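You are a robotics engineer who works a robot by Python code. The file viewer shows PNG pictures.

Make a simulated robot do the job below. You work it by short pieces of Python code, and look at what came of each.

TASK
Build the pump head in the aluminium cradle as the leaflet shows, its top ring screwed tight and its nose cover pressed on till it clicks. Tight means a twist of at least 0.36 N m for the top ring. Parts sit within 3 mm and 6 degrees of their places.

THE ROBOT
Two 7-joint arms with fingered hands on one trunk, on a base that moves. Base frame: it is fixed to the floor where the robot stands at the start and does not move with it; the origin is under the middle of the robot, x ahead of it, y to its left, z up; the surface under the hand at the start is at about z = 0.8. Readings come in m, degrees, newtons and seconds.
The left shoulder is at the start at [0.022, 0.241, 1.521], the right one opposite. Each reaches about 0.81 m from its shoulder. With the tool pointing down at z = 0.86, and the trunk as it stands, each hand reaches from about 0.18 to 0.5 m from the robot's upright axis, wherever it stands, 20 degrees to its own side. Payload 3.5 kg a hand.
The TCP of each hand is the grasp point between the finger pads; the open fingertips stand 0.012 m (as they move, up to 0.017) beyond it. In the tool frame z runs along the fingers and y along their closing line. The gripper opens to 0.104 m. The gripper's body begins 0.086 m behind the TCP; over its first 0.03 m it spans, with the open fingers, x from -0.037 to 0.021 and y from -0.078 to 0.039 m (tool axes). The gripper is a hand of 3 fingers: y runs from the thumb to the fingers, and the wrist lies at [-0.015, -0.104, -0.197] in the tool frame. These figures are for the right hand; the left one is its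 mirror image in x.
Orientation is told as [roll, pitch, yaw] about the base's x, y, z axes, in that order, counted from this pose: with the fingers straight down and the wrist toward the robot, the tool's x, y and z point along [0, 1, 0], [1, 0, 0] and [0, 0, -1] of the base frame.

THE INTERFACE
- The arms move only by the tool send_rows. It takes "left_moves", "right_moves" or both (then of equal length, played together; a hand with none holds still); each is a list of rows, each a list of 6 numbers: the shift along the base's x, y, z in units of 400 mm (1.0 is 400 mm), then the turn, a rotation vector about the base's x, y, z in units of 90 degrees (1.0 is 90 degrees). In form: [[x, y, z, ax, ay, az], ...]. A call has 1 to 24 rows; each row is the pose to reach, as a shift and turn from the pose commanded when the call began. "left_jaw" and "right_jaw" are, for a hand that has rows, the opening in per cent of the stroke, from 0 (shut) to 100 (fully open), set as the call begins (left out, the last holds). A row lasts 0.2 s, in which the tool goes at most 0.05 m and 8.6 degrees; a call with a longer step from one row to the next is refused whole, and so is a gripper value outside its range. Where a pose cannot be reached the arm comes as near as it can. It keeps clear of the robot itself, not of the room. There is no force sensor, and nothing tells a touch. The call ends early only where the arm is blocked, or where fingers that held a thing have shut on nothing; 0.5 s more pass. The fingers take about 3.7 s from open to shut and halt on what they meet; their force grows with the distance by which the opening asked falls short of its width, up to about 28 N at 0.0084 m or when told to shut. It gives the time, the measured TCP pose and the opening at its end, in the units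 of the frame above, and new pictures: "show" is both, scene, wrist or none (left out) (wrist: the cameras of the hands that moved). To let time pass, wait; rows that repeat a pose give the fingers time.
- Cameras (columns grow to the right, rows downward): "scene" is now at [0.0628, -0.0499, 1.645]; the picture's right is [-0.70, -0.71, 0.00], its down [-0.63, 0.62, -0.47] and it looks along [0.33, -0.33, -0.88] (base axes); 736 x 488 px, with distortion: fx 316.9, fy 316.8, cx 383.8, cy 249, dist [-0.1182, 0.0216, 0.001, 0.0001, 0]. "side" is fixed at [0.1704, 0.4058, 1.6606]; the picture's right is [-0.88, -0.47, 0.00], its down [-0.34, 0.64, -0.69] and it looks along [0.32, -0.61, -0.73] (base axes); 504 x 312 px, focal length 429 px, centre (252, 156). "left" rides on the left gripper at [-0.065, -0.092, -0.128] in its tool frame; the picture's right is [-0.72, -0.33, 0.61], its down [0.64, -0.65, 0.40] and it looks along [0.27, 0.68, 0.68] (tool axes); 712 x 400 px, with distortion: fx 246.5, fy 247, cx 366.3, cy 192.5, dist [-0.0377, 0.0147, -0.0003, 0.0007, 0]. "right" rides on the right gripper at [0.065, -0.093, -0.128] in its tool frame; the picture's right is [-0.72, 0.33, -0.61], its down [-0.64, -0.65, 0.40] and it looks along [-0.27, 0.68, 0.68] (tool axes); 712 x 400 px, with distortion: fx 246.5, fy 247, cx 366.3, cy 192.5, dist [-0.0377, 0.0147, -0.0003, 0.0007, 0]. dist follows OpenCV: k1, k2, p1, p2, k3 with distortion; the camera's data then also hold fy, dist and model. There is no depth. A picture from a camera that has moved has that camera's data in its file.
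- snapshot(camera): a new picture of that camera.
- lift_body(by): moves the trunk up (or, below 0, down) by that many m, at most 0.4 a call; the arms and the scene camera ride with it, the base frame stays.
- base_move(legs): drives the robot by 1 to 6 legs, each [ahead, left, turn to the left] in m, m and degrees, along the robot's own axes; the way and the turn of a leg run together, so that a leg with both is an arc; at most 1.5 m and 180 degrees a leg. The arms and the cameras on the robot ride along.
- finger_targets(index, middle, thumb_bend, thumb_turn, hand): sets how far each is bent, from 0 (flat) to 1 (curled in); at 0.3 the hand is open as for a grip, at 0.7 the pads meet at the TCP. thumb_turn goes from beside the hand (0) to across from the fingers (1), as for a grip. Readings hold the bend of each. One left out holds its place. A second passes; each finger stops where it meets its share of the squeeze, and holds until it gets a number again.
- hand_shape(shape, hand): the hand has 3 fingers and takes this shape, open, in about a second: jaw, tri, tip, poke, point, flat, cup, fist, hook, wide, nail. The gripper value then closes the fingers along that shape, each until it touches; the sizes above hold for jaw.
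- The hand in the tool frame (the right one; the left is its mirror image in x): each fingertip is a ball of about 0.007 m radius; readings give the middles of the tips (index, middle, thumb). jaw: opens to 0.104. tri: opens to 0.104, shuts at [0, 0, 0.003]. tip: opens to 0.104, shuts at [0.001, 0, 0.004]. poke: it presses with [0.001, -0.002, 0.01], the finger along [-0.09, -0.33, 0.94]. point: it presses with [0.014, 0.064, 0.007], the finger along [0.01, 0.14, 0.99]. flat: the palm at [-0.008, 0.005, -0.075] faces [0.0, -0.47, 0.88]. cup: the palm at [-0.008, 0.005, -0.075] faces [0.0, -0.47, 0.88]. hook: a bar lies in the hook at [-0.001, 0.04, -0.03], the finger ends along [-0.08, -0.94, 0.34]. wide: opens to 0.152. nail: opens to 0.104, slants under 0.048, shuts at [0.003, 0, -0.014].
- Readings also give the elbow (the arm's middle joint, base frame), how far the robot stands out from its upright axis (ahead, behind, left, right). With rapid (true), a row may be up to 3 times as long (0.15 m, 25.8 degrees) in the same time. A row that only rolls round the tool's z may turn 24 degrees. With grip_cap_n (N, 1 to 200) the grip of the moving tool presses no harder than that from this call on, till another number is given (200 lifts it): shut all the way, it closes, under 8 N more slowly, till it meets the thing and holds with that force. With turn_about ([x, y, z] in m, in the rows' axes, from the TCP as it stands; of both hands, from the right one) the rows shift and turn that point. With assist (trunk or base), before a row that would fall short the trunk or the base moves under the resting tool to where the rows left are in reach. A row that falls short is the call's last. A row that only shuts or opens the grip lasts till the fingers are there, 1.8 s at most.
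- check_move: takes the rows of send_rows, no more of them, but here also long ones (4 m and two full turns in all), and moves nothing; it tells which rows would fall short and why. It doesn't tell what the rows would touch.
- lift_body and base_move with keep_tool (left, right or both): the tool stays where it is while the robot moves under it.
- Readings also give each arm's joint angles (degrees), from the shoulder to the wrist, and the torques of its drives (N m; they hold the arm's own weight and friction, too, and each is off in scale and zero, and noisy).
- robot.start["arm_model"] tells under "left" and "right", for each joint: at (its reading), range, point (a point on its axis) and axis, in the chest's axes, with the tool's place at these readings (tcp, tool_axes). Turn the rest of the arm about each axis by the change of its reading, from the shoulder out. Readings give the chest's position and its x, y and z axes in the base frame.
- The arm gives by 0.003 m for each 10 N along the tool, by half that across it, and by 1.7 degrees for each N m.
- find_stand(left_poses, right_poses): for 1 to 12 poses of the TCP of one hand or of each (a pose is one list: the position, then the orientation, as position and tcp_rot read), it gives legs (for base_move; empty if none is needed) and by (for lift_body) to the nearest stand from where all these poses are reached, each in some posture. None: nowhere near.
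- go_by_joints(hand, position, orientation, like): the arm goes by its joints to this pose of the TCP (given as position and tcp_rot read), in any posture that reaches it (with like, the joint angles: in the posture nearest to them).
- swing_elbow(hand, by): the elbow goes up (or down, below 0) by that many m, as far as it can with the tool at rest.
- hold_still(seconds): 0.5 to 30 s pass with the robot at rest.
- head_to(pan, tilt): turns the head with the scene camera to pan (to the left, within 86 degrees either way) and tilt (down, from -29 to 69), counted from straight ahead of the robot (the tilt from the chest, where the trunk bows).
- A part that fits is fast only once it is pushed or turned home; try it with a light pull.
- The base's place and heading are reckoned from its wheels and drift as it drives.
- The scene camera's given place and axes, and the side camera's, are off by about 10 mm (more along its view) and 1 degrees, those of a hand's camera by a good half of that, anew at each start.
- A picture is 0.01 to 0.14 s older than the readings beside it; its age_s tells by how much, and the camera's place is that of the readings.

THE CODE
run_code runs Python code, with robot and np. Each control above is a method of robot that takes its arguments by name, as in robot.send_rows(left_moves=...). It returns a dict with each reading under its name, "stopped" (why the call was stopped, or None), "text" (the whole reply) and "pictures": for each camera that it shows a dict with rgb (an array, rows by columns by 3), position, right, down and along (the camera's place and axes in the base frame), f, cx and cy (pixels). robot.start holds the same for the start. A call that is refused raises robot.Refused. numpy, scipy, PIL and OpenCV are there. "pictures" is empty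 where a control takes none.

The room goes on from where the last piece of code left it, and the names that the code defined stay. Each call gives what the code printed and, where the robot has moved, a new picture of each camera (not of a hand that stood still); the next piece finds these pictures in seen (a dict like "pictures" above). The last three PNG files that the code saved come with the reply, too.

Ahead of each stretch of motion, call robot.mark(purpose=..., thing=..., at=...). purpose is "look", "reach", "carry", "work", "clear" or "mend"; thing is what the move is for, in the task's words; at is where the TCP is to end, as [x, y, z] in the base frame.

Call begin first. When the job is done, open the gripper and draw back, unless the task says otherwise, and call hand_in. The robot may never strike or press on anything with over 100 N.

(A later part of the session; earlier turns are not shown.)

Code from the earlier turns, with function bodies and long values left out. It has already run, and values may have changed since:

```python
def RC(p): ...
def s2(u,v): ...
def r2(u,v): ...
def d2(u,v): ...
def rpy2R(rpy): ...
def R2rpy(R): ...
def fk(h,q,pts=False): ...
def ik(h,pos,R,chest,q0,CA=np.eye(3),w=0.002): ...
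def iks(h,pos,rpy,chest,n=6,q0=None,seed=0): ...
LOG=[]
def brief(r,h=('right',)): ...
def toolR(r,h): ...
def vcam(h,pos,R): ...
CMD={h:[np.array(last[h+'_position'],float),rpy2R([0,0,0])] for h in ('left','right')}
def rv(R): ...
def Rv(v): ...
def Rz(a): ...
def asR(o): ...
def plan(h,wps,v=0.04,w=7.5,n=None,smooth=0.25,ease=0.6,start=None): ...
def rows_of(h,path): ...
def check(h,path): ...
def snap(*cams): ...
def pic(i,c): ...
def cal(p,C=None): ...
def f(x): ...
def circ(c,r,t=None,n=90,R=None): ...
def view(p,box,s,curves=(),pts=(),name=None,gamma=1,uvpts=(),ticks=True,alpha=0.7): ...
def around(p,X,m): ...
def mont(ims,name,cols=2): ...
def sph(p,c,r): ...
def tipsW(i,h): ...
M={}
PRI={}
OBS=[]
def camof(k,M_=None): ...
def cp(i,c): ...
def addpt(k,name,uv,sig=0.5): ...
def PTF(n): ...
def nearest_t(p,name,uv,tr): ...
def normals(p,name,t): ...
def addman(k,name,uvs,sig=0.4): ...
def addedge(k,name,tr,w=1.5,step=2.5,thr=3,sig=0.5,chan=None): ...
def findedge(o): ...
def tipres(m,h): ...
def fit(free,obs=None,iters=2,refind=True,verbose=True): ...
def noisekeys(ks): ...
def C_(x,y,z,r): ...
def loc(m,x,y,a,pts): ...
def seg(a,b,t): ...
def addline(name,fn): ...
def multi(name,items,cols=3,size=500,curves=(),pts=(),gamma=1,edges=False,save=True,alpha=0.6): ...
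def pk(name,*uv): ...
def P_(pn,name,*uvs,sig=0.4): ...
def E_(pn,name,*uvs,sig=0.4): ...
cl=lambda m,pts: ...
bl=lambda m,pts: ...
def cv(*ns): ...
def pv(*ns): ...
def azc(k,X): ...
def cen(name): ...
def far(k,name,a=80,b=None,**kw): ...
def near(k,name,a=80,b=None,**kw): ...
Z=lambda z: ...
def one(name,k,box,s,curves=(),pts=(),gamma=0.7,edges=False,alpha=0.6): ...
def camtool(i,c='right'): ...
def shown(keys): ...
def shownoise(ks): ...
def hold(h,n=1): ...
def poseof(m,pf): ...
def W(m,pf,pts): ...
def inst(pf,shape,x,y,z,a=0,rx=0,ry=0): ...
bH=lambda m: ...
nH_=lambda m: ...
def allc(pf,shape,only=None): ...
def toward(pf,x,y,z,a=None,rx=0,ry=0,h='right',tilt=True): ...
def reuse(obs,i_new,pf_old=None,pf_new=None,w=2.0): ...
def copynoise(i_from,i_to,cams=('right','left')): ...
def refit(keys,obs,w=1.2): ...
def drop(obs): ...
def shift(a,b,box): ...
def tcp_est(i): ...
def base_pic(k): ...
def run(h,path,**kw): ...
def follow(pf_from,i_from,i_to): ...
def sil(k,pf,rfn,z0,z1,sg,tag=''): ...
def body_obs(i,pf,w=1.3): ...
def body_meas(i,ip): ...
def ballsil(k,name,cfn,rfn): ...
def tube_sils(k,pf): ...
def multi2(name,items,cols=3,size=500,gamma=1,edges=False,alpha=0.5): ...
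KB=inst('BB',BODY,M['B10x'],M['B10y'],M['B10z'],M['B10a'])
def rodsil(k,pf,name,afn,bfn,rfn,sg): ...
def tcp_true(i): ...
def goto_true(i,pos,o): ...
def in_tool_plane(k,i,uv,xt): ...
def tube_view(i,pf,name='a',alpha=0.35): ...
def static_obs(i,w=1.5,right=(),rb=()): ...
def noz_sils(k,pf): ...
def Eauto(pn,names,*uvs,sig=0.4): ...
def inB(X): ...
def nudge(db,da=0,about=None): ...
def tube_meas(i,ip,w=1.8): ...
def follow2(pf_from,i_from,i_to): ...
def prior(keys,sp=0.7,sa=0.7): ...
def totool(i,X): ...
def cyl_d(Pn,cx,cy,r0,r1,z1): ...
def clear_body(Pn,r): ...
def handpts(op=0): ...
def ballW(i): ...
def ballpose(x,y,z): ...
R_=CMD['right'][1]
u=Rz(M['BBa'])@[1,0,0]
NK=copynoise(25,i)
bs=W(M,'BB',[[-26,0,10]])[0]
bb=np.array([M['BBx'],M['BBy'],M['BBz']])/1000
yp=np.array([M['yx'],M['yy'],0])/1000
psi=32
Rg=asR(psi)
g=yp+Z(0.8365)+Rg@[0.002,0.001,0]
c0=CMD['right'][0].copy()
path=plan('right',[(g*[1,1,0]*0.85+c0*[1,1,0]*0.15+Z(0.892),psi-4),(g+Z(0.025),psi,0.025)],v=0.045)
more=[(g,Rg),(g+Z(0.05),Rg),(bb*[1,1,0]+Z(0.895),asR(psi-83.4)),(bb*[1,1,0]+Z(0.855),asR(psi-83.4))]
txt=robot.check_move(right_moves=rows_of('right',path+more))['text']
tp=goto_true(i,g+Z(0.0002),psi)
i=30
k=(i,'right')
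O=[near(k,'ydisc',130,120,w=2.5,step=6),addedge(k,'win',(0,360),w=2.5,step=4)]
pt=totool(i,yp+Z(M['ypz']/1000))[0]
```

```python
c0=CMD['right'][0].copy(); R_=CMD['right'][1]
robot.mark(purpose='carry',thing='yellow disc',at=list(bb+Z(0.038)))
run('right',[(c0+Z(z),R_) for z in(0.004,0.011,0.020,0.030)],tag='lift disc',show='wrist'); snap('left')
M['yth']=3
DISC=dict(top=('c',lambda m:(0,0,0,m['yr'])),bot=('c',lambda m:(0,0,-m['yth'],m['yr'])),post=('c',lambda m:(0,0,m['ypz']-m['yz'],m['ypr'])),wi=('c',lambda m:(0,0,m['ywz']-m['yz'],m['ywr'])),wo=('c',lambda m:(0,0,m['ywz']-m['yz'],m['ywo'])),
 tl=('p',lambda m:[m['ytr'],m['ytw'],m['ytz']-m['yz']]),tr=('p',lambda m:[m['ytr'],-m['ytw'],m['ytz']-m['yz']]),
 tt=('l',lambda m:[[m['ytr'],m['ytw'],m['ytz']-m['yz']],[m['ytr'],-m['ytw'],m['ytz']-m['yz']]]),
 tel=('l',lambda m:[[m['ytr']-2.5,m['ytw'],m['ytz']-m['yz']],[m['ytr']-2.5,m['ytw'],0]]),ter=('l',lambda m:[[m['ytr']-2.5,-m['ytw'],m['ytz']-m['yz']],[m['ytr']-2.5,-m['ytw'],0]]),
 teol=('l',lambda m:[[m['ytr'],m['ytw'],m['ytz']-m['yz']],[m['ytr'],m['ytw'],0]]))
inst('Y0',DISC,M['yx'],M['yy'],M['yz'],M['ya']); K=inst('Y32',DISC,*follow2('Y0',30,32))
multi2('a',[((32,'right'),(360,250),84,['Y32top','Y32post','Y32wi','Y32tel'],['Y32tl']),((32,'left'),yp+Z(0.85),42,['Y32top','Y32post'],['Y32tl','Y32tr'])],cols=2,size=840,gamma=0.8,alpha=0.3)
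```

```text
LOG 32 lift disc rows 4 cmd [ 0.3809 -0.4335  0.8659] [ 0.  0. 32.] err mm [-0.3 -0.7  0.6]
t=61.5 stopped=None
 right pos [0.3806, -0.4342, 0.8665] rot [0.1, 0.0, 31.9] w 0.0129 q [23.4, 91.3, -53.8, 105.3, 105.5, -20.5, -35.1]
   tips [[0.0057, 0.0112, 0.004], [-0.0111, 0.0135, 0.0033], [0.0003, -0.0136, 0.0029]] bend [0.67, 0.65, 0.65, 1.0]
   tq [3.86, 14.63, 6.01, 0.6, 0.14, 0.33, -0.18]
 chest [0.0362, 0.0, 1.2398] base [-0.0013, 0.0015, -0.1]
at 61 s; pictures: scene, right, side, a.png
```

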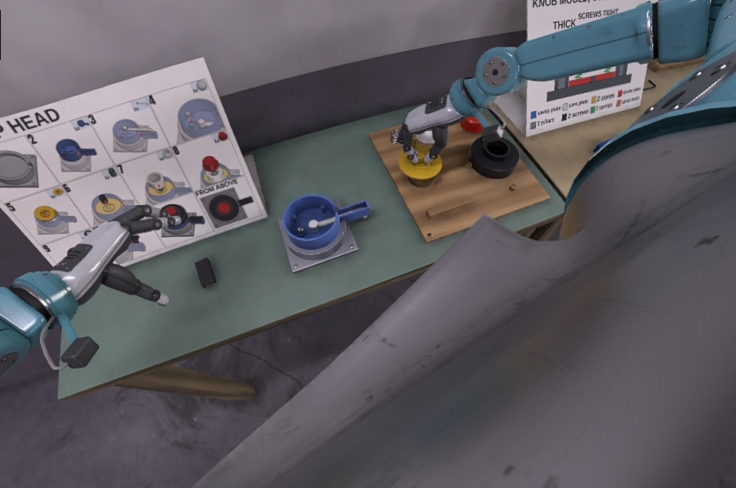

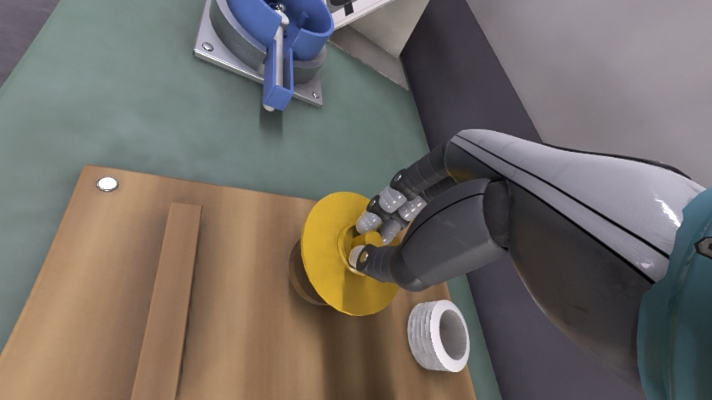

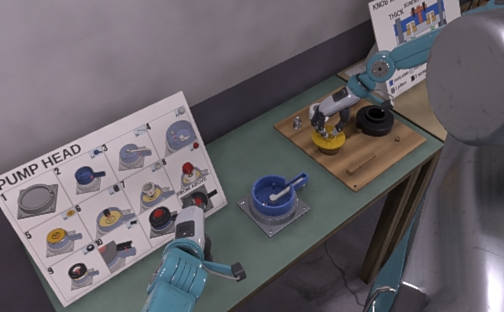

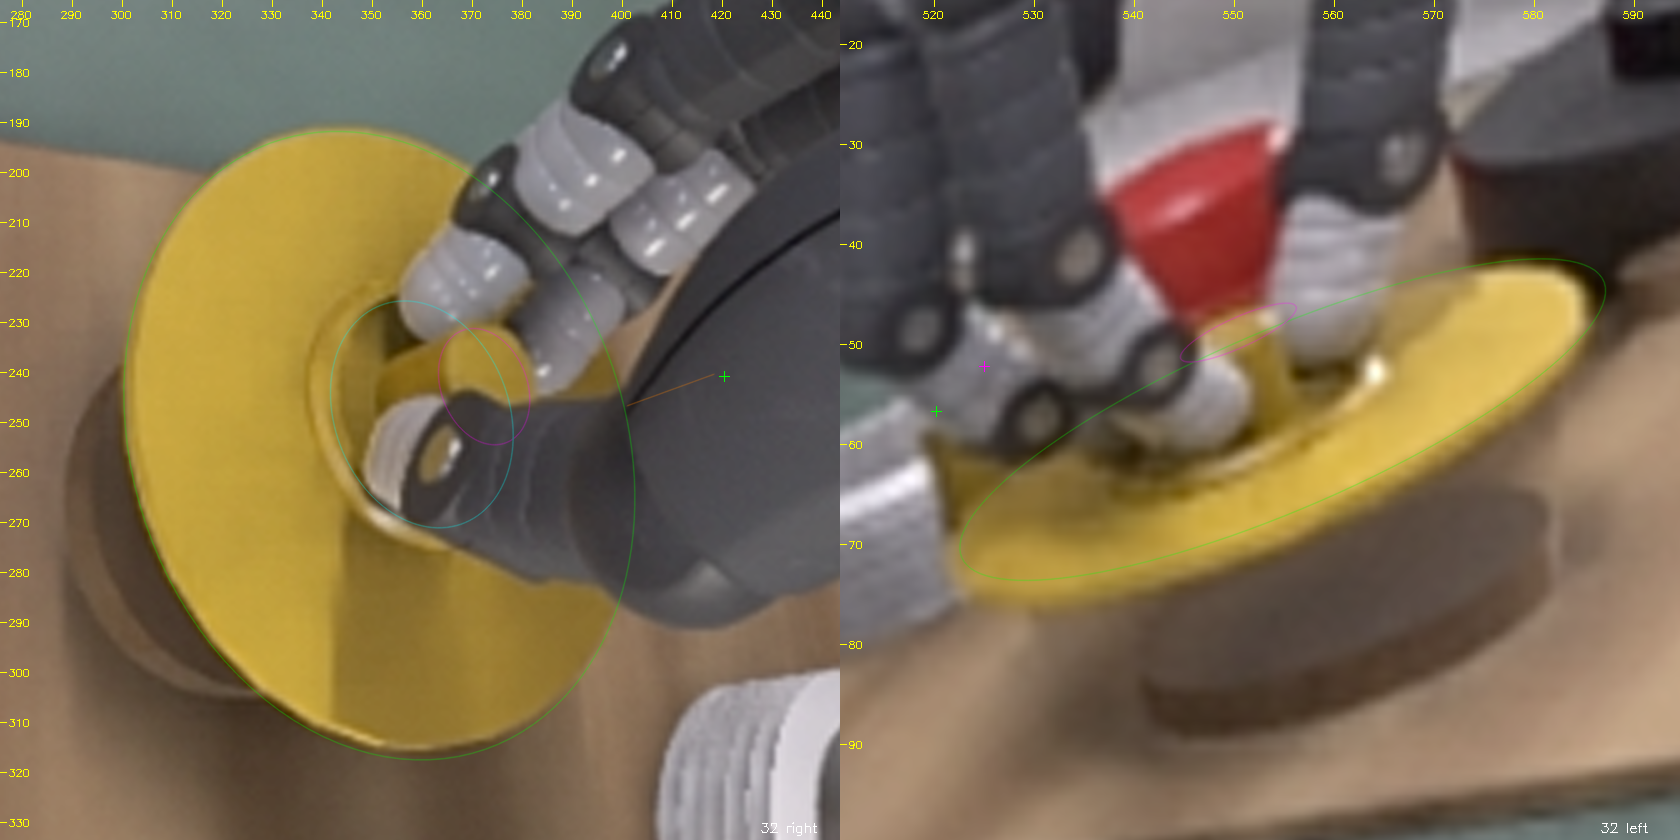

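```python
c0=CMD['right'][0].copy(); tp=toward('Y32',M['BBx'],M['BBy'],874,M['BBa'],tilt=False)
tp=(tp[0]-tp[1]@[0,0.0013,0],tp[1])
path=plan('right',[(c0+[0.004,0.025,0.03],24),(tp[0]+Z(0.014),tp[1]),tp+(0.012,)],v=0.035,smooth=0.15)
run('right',path,tag='disc above body'); snap('left')
i=33; K=inst('Y33',DISC,*follow('Y32',32,33)); copynoise(28,i,('left',))
def disc_view(i,pf,alpha=0.3,edges=False):
    cs=[pf+'top',pf+'post',pf+'wi',pf+'tel',pf+'ter',pf+'tt','BBout','BBinn','cout']
    multi2('a',[((i,'right'),(345,255),93.3,cs,['snl','sfl','snr','sfr']),((i,'left'),(515,130),60,cs,['BBsl1','BBsl2'])],cols=2,size=840,gamma=0.75,alpha=alpha,edges=edges)
disc_view(i,'Y33')
```

```text
LOG 33 disc above body rows 14 cmd [ 0.4311 -0.1864  0.8894] [  0.    0.  -51.3] err mm [ 0.5 -1.  -0. ]
t=64.9 stopped=None
 right pos [0.4316, -0.1874, 0.8894] rot [-0.2, 0.1, -51.2] w 0.0082 q [64.2, 33.9, -84.5, 115.8, 31.9, -113.6, 125.5]
   tips [[0.0055, 0.0101, 0.0032], [-0.0105, 0.0125, 0.0039], [0.0008, -0.0117, 0.0034]] bend [0.67, 0.66, 0.67, 1.0]
   tq [7.95, 2.81, 5.78, 3.13, -0.71, -0.19, -0.18]
 chest [0.0361, 0.0, 1.2399] base [-0.0013, 0.0015, -0.1]
at 65 s; pictures: scene, right, side, a.png
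```

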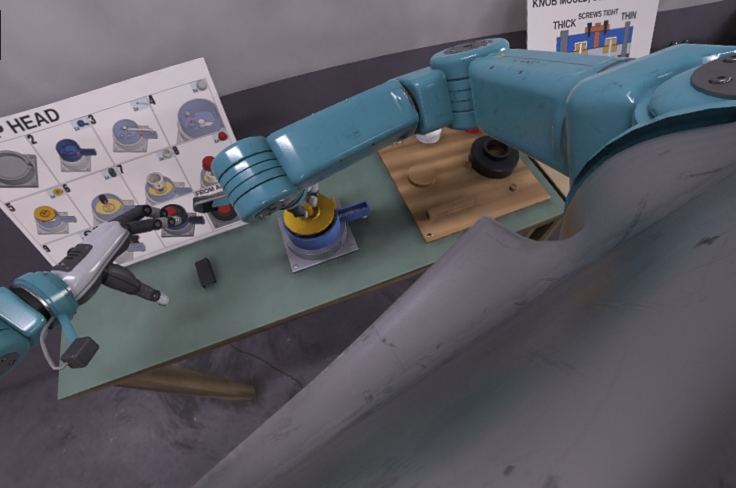

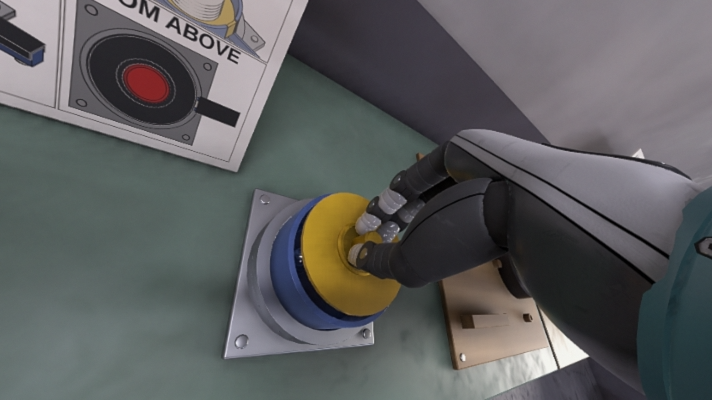

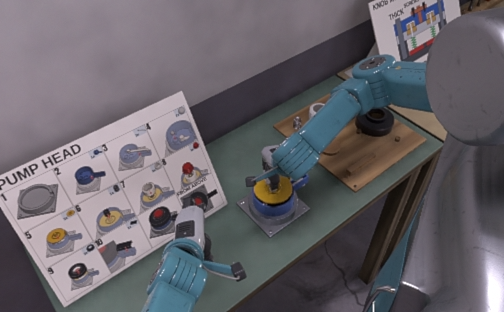

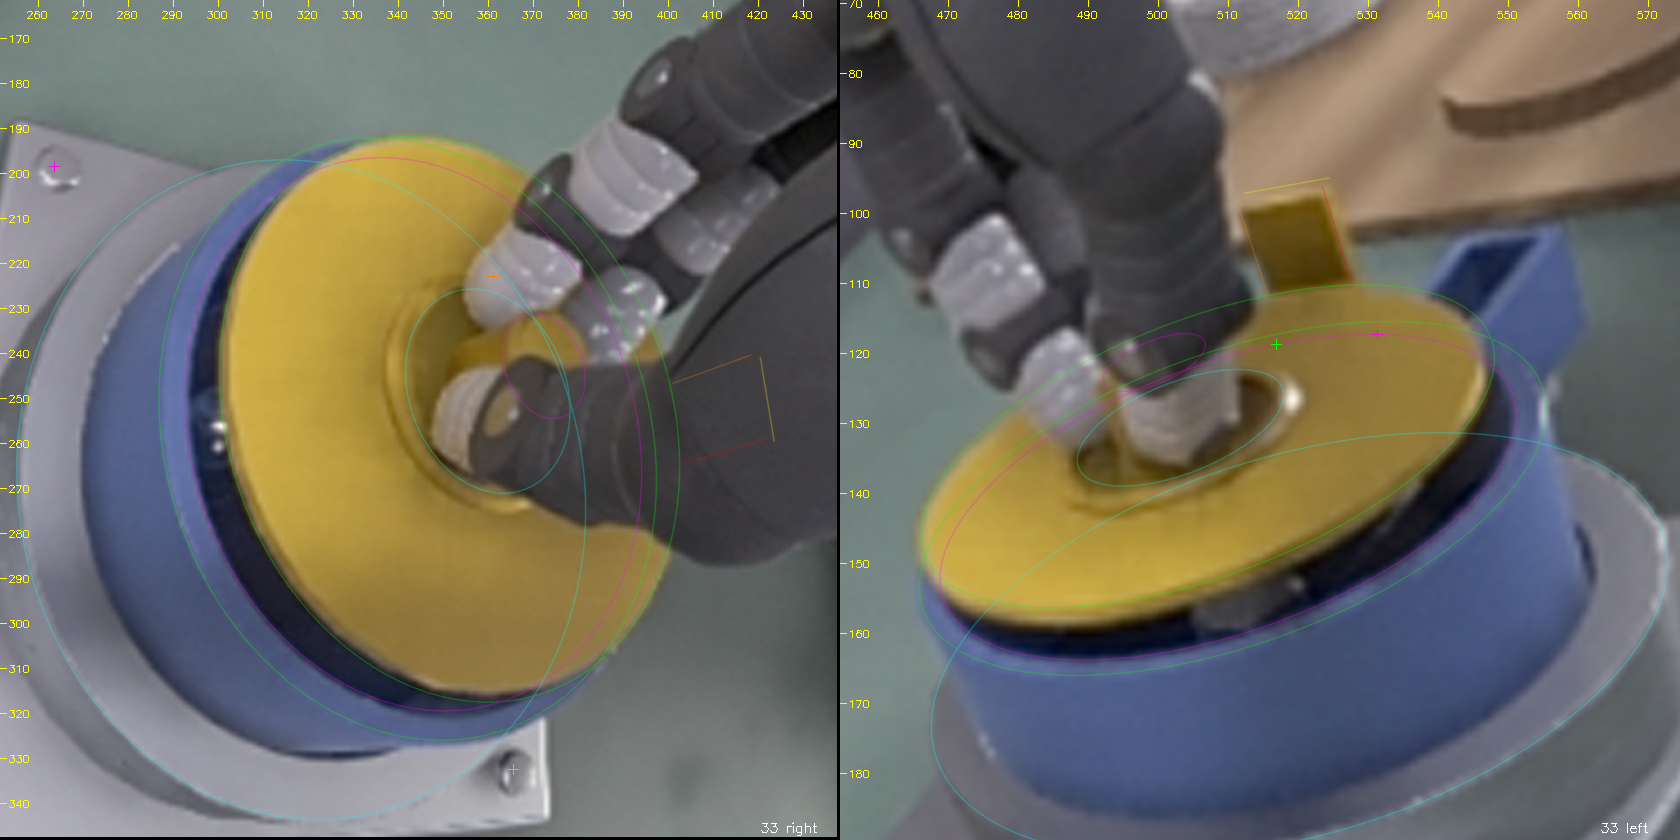

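```python
def static_obs2(i,w=2.0,ra=(115,255),la=(110,270)):
    n0=len(OBS); kr,kl=(i,'right'),(i,'left'); a=M['BBa']
    z=azc(kl,bb)-a
    near(kl,'cout',100,w=w); near(kl,'cin',80,w=w); addedge(kl,'BBinn',(z+la[0]+15,z+la[1]),w=w)
    for sg in(1,-1): addedge(kl,sil(kl,'BB',lambda m:m['bro'],18,38,sg),(0,1),w=w,step=1.5)
    zr=azc(kr,bb)
    addedge(kr,'cout',(zr+105,zr+255),w=w,step=5); addedge(kr,'cin',(zr+110,zr+250),w=w,step=5); addedge(kr,'BBinn',(zr-a+ra[0],zr-a+ra[1]),w=w,step=4); addedge(kr,'BBout',(zr-a+ra[0]-15,zr-a+ra[1]+10),w=w,step=4)
    return OBS[n0:]
i=33; kr,kl=(i,'right'),(i,'left'); n0=len(OBS)
P_('a','sfl',(60,170)); P_('a','snr',(515,771)); static_obs2(i); NK=noisekeys([kr,kl]); refit(NK,OBS[n0:]); shownoise([kr,kl])
n1=len(OBS)
E_('a','Y33top',(410,134),(500,160),(645,600),(570,680),(922,520),(980,440),(1300,292),(1370,286),(1450,308),(1485,360),(229,370),(270,530),(380,658))
E_('a','Y33bot',(220,370),(264,536),(376,664),(1050,626),(1200,591),(1380,498),(950,604))
E_('a','Y33post',(507,345),(540,313),(584,350)); E_('a','Y33tt',(1255,199),(1315,189)); E_('a','Y33tel',(1243,215),(1264,280)); E_('a','Y33ter',(1325,205),(1348,275))
PRI['yth']=(2.5,0.5)
fit(K+['yth'],OBS[n1:],iters=3)
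def disc_obs(i,pf,w=1.0):
    n=len(OBS); kr,kl=(i,'right'),(i,'left'); zr=azc(kr,bb)-M[pf+'a']; zl=azc(kl,bb)-M[pf+'a']
    addedge(kr,pf+'top',(zr+55,zr+100),w=w); addedge(kr,pf+'top',(zr-105,zr-60),w=w); addedge(kr,pf+'bot',(zr+115,zr+245),w=w,step=4)
    addedge(kl,pf+'top',(zl+55,zl+95),w=w); addedge(kl,pf+'top',(zl-95,zl-45),w=w); addedge(kl,pf+'bot',(zl+110,zl+250),w=w)
    addedge(kl,pf+'tel',(0.1,0.9),w=w,step=1.5); addedge(kl,pf+'ter',(0.1,0.9),w=w,step=1.5)
    return OBS[n:]
O=disc_obs(i,'Y33'); fit(K,O,iters=3)
def disc_rep(pf): print('centre',inB(W(M,pf,[[0,0,0]])).round(1),'tab',inB(W(M,pf,[[47,0,0]])).round(1),'tilt',round(M[pf+'rx'],1),round(M[pf+'ry'],1))
disc_rep('Y33'); disc_view(i,'Y33')
```

```text
(33, 'right') [-0.11 -0.77 -0.05 -0.01  0.11 -0.  ]
(33, 'left') [ 0.34 -0.02  0.29 -0.01  0.   -0.04]
Y33x=430.26(0.14) Y33y=-189.45(0.32) Y33z=872.81(0.34) Y33a=-113.81(0.41) Y33rx=1.67(0.42) Y33ry=0.91(0.33) yth=2.53(0.30)
33ri:Y33top n7 -0.04/0.10 | 33le:Y33top n6 0.05/0.15 | 33ri:Y33bot n3 -0.09/0.10 | 33le:Y33bot n4 -0.59/1.04 | 33ri:Y33post n3 -0.11/0.31 | 33le:Y33tt n2 -0.17/0.17 | 33le:Y33tel n2 0.10/0.10 | 33le:Y33ter n2 -0.12/0.12
Y33x=430.45(0.06) Y33y=-190.27(0.11) Y33z=872.21(0.13) Y33a=-113.99(0.24) Y33rx=-0.28(0.20) Y33ry=1.39(0.17)
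33ri:Y33top n15 -0.09/0.09 | 33ri:Y33top n17 -0.02/0.12 | 33ri:Y33bot n37 0.01/0.11 | 33le:Y33top n6 -0.04/0.09 | 33le:Y33top n10 0.39/0.39 | 33le:Y33bot n36 0.01/0.19 | 33le:Y33tel n8 0.00/0.10 | 33le:Y33ter n8 0.06/0.10
centre [[ 0.9  2.  52.5]] tab [[47.9  0.7 53.2]] tilt -0.3 1.4
at 65 s; pictures: a.png
```

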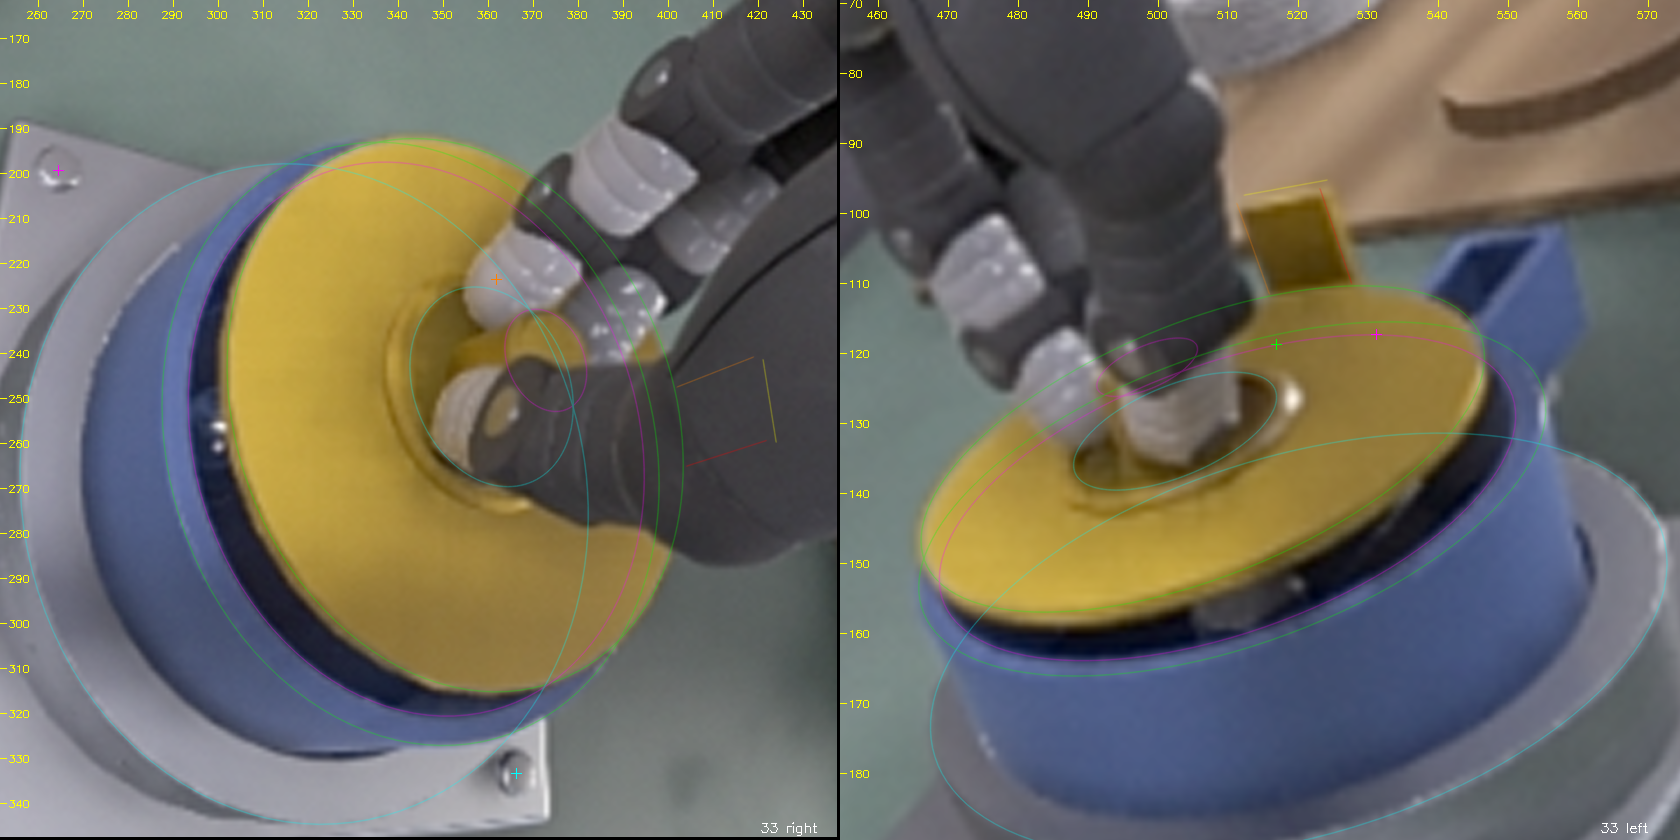

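```python
fit(K,OBS[n1:],iters=2,verbose=False); disc_rep('Y33')
tp=toward('Y33',M['BBx'],M['BBy'],M['BBz']+47.8,M['BBa'])
run('right',plan('right',[tp],n=2),tag='disc at rim',show='wrist'); snap('left')
def disc_meas(i,ip,**kw):
    NK=copynoise(ip,i); O=static_obs2(i,**kw); refit(NK,O); shownoise([(i,'right'),(i,'left')])
    pf='Y%d'%i; K=inst(pf,DISC,*follow2('Y%d'%ip,ip,i)); disc_rep(pf); prior(K,0.7,0.7)
    O=disc_obs(i,pf,w=1.2); fit(K,O,iters=3,verbose=False); disc_rep(pf); disc_view(i,pf,alpha=0.15)
disc_meas(34,33)
```

```text
centre [[ 0.9  1.9 52.5]] tab [[47.9  0.8 52.9]] tilt -0.0 1.3
LOG 34 disc at rim rows 2 cmd [ 0.4292 -0.1848  0.8848] [  1.   -0.8 -49.9] err mm [ 1.  -0.7  0.4]
t=65.5 stopped=None
 right pos [0.4302, -0.1855, 0.8852] rot [0.8, -0.6, -49.8] w 0.0082 q [63.6, 34.3, -85.6, 116.8, 29.8, -112.6, 125.7]
   tips [[0.0055, 0.0101, 0.0032], [-0.0105, 0.0125, 0.0039], [0.0008, -0.0117, 0.0034]] bend [0.67, 0.66, 0.67, 1.0]
   tq [8.09, 2.79, 5.56, 3.43, -0.72, -0.21, -0.16]
 chest [0.0362, -0.0001, 1.2399] base [-0.0013, 0.0015, -0.1]
(34, 'right') [ 0.04  0.01 -0.42  0.03  0.07 -0.03]
(34, 'left') [ 0.26 -0.1   0.19 -0.01  0.01 -0.06]
centre [[-0.1 -0.7 48. ]] tab [[46.9 -0.7 48. ]] tilt 0.0 0.1
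centre [[-0.1 -0.6 48.2]] tab [[46.9 -0.7 48.4]] tilt -0.1 0.3
at 66 s; pictures: scene, right, side, a.png
```

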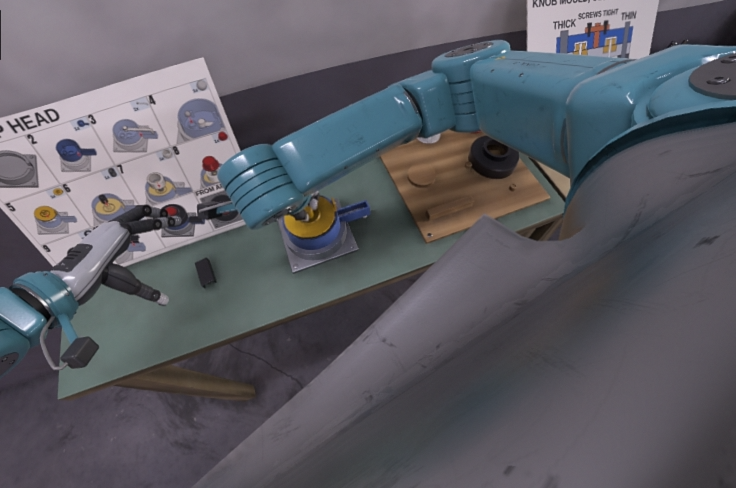

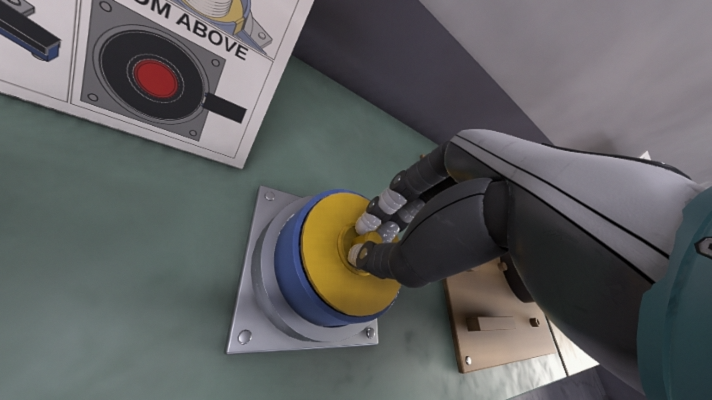

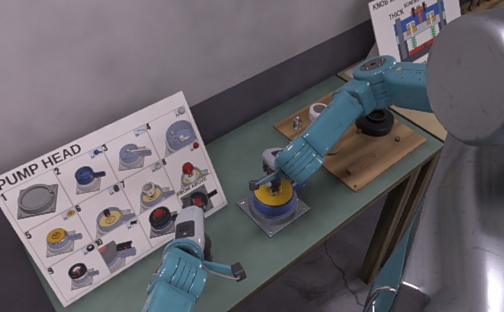

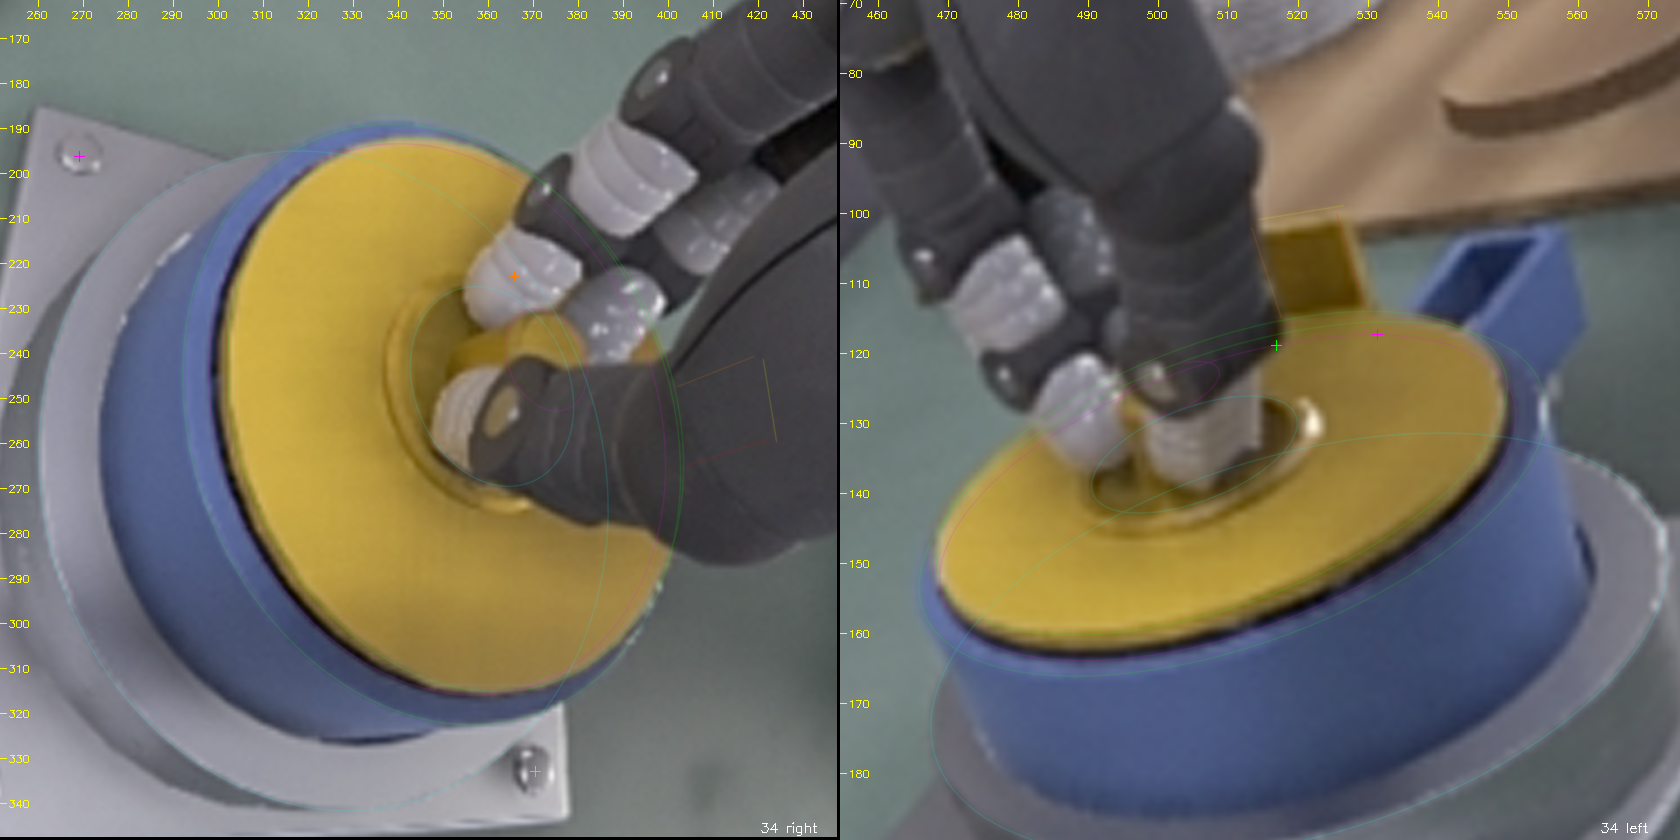

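```python
run('right',plan('right',[nudge([0.1,0.45,-2.5]),nudge([0.1,0.45,-9])],n=3,ease=1),tag='disc entered',show='wrist'); snap('left')
i=35; NK=copynoise(34,i); O=static_obs2(i); refit(NK,O); shownoise([(i,'right'),(i,'left')])
K=inst('Y35',DISC,*follow2('Y34',34,i)); disc_rep('Y35'); disc_view(i,'Y35',alpha=0.2)
```

```text
LOG 35 disc entered rows 3 cmd [ 0.4296 -0.1851  0.8758] [  1.   -0.8 -49.9] err mm [-0.1  0.4  0.2]
t=66.5 stopped=None
 right pos [0.4295, -0.1847, 0.876] rot [0.8, -0.7, -49.8] w 0.0082 q [62.7, 34.1, -86.2, 115.5, 28.7, -111.5, 125.8]
   tips [[0.0055, 0.0101, 0.0032], [-0.0105, 0.0125, 0.0039], [0.0008, -0.0117, 0.0034]] bend [0.67, 0.66, 0.67, 1.0]
   tq [8.05, 1.47, 5.43, 3.08, -0.69, -0.24, -0.16]
 chest [0.0362, 0.0, 1.2399] base [-0.0013, 0.0015, -0.1]
(35, 'right') [ 0.16 -0.54  0.28  0.01  0.09 -0.01]
(35, 'left') [ 0.34 -0.18  0.24 -0.02  0.01 -0.06]
centre [[ 0.1 -0.2 38.5]] tab [[47.1 -0.3 38.7]] tilt -0.2 0.3
at 67 s; pictures: scene, right, side, a.png
```

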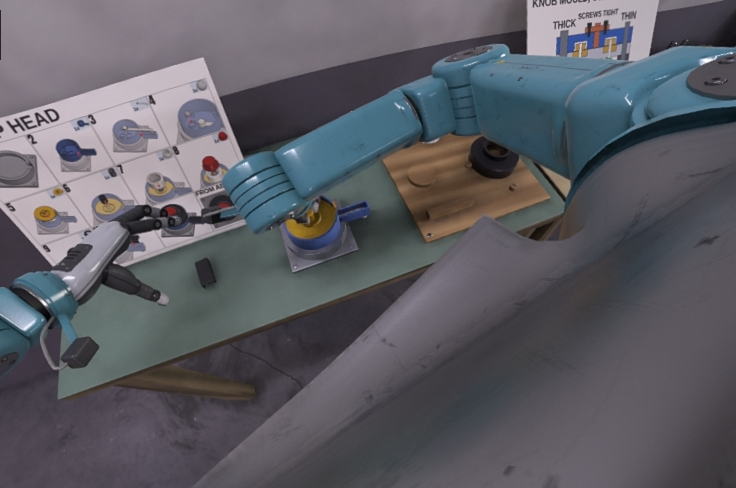

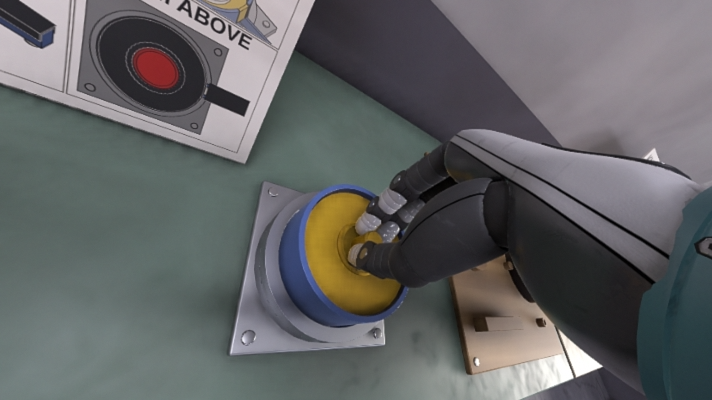

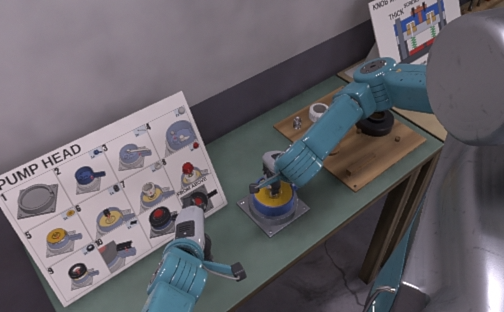

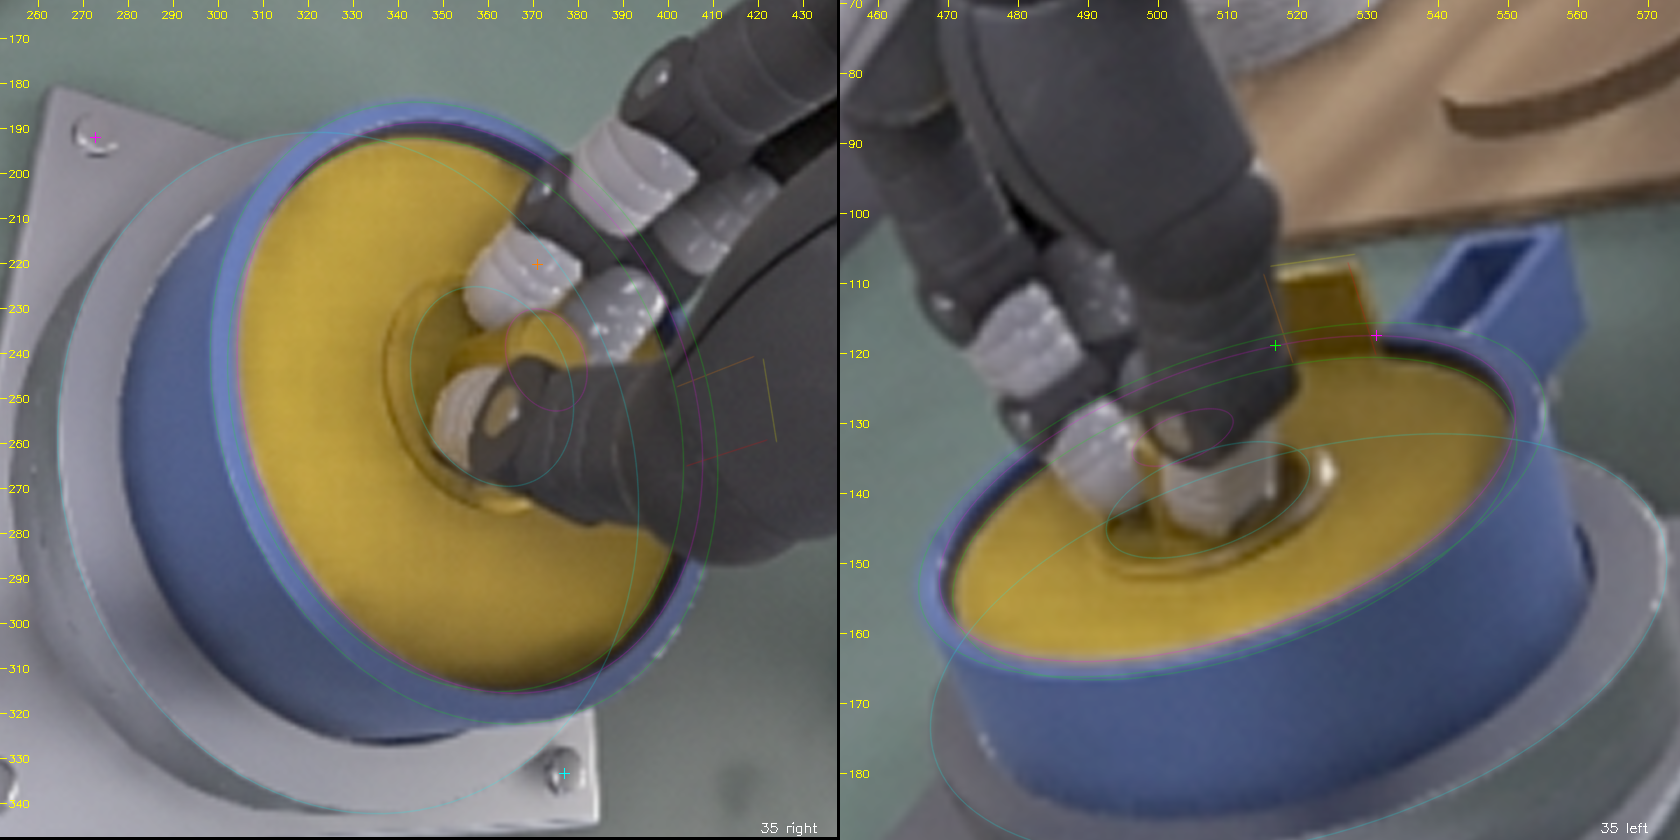

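```python
run('right',plan('right',[nudge([0,0.1,-17.8])],n=4,ease=0.7),tag='disc down',show='wrist'); snap('left')
i=36; NK=copynoise(35,i); O=static_obs2(i,ra=(90,265)); refit(NK,O); shownoise([(i,'right'),(i,'left')])
K=inst('Y36',DISC,*follow2('Y34',34,i)); disc_rep('Y36'); disc_view(i,'Y36',alpha=0.25)
```

```text
LOG 36 disc down rows 4 cmd [ 0.4297 -0.1851  0.858 ] [  1.   -0.8 -49.9] err mm [0.1 1.7 1.5]
t=67.8 stopped=None
 right pos [0.4298, -0.1834, 0.8595] rot [1.1, -0.6, -50.0] w 0.0084 q [61.3, 33.7, -87.0, 113.5, 26.9, -109.5, 125.9]
   tips [[0.0055, 0.0101, 0.0032], [-0.0111, 0.0115, 0.0024], [0.0005, -0.0118, 0.0032]] bend [0.68, 0.67, 0.67, 1.0]
   tq [6.25, 2.74, 4.27, 2.5, -0.16, 0.15, -0.22]
 chest [0.0357, 0.0001, 1.24] base [-0.0013, 0.0015, -0.1]
(36, 'right') [ 0.78 -1.38  0.12 -0.    0.06  0.04]
(36, 'left') [ 0.45 -0.09  0.09 -0.03 -0.02 -0.04]
centre [[-0.6  0.  22.9]] tab [[46.4 -0.2 22.9]] tilt -0.0 0.1
at 68 s; pictures: scene, right, side, a.png
```

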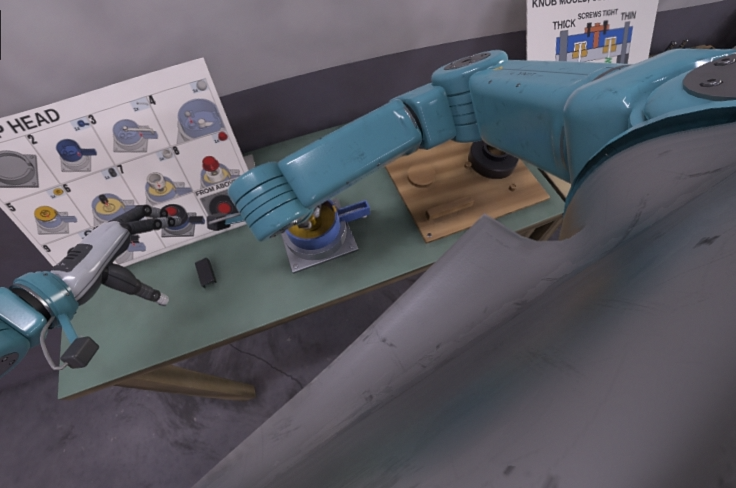

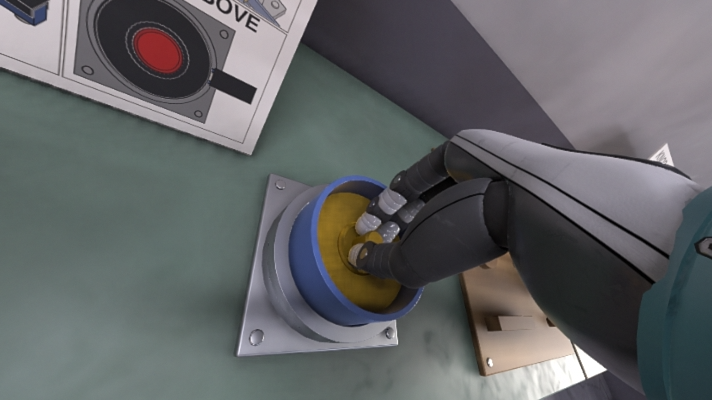

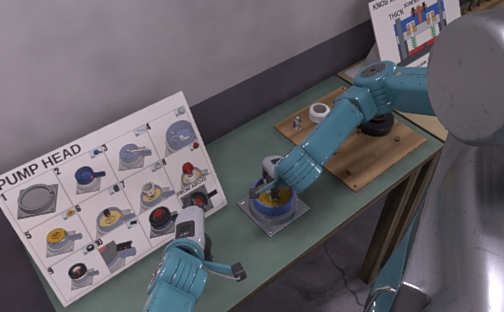

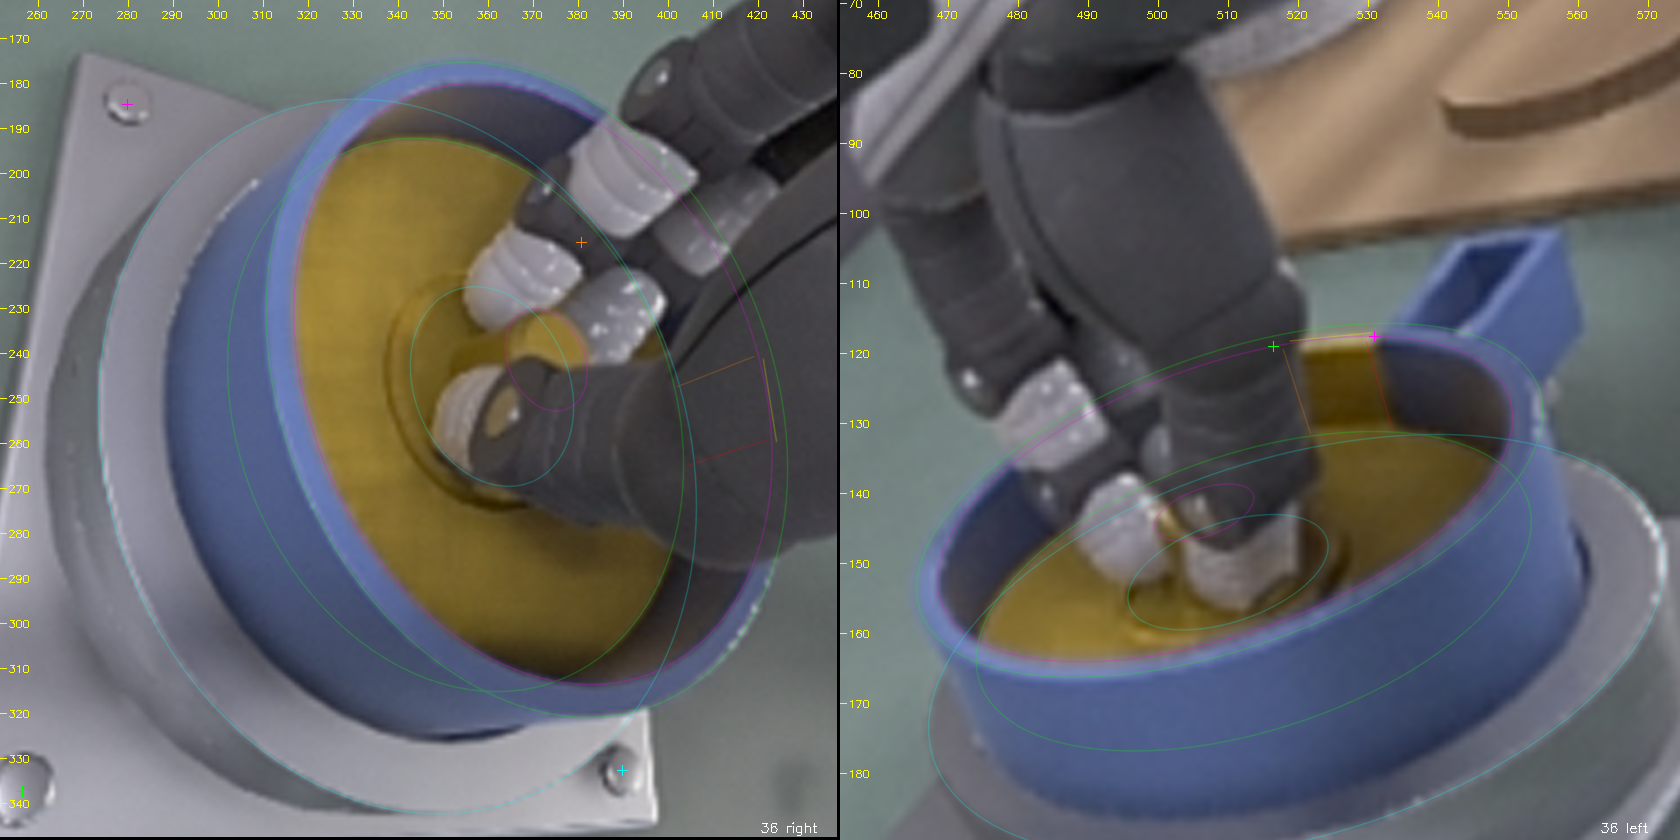

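```python
c0=CMD['right'][0].copy(); R_=CMD['right'][1]
robot.mark(purpose='clear',thing='yellow disc',at=list(c0+Z(0.04)))
path=[(c0+Z(0.001),R_),(c0+Z(0.002),R_),(c0+Z(0.004),R_),(c0+Z(0.012),R_),(c0+Z(0.027),asR(-46)),(c0+Z(0.04),asR(-39))]
run('right',path,jaw=21,tag='disc released'); snap('left')
i=37; NK=copynoise(35,i); O=static_obs2(i,ra=(90,265)); refit(NK+KB[:2],O); shownoise([(i,'right'),(i,'left')]); shown(KB)
KY=inst('YY',DISC,M['Y36x'],M['Y36y'],M['Y36z'],M['Y36a']); kr,kl=(i,'right'),(i,'left'); zr=azc(kr,bb)-M['YYa']; zl=azc(kl,bb)-M['YYa']
O=[addedge(kr,'YYtop',(zr+40,zr+85),w=1.5),addedge(kr,'YYtop',(zr-85,zr-40),w=1.5),addedge(kl,'YYtop',(zl-20,zl+60),w=1.5),addedge(kl,'YYtop',(zl-65,zl-48),w=1.5),addedge(kr,'YYpost',(0,360),w=1.5),addedge(kl,'YYpost',(0,360),w=1.5),addedge(kl,'YYtel',(0.1,0.9),w=1),addedge(kl,'YYter',(0.1,0.9),w=1)]
fit(KY,O,iters=3); disc_rep('YY'); print('post top',inB(W(M,'YY',[[0,0,M['ypz']-M['yz']]]))); disc_view(i,'YY',alpha=0.25)
```

```text
LOG 37 disc released rows 6 cmd [ 0.4297 -0.1851  0.898 ] [  0.   0. -39.] err mm [0.9 0.4 1.3]
t=69.5 stopped=None
 right pos [0.4306, -0.1847, 0.8993] rot [0.2, -0.2, -38.9] w 0.0301 q [66.6, 38.0, -87.2, 121.4, 29.8, -107.7, 117.3]
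   tips [[0.006, 0.0236, 0.0034], [-0.0108, 0.0234, 0.0045], [0.0005, -0.023, 0.003]] bend [0.57, 0.58, 0.58, 1.0]
   tq [8.26, 1.77, 5.86, 2.88, -0.54, -0.28, -0.2]
 chest [0.0365, -0.0001, 1.2395] base [-0.0013, 0.0015, -0.1]
(37, 'right') [-0.58  0.42  0.42  0.06  0.07  0.  ]
(37, 'left') [ 0.38 -0.03  0.33 -0.02 -0.   -0.02]
BBx=429.0 BBy=-188.7 BBz=819.7 BBa=-112.5 BBrx=0.0 BBry=0.0
YYx=428.70(0.15) YYy=-188.98(0.38) YYz=843.17(0.37) YYa=-113.63(0.42) YYrx=0.53(0.31) YYry=-0.22(0.26)
37ri:YYtop n14 0.04/0.10 | 37ri:YYtop n11 0.11/0.21 | 37le:YYtop n18 0.00/0.10 | 37le:YYtop n4 0.09/0.14 | 37ri:YYpost n18 0.10/0.14 | 37le:YYpost n15 -0.09/0.19 | 37le:YYtel n3 -0.64/0.64 | 37le:YYter n5 0.09/0.10
centre [[ 0.4 -0.2 23.5]] tab [[47.4 -1.1 23. ]] tilt 0.5 -0.2
post top [[ 0.5626 -0.2014 39.7173]]
at 69 s; pictures: scene, right, side, a.png
```

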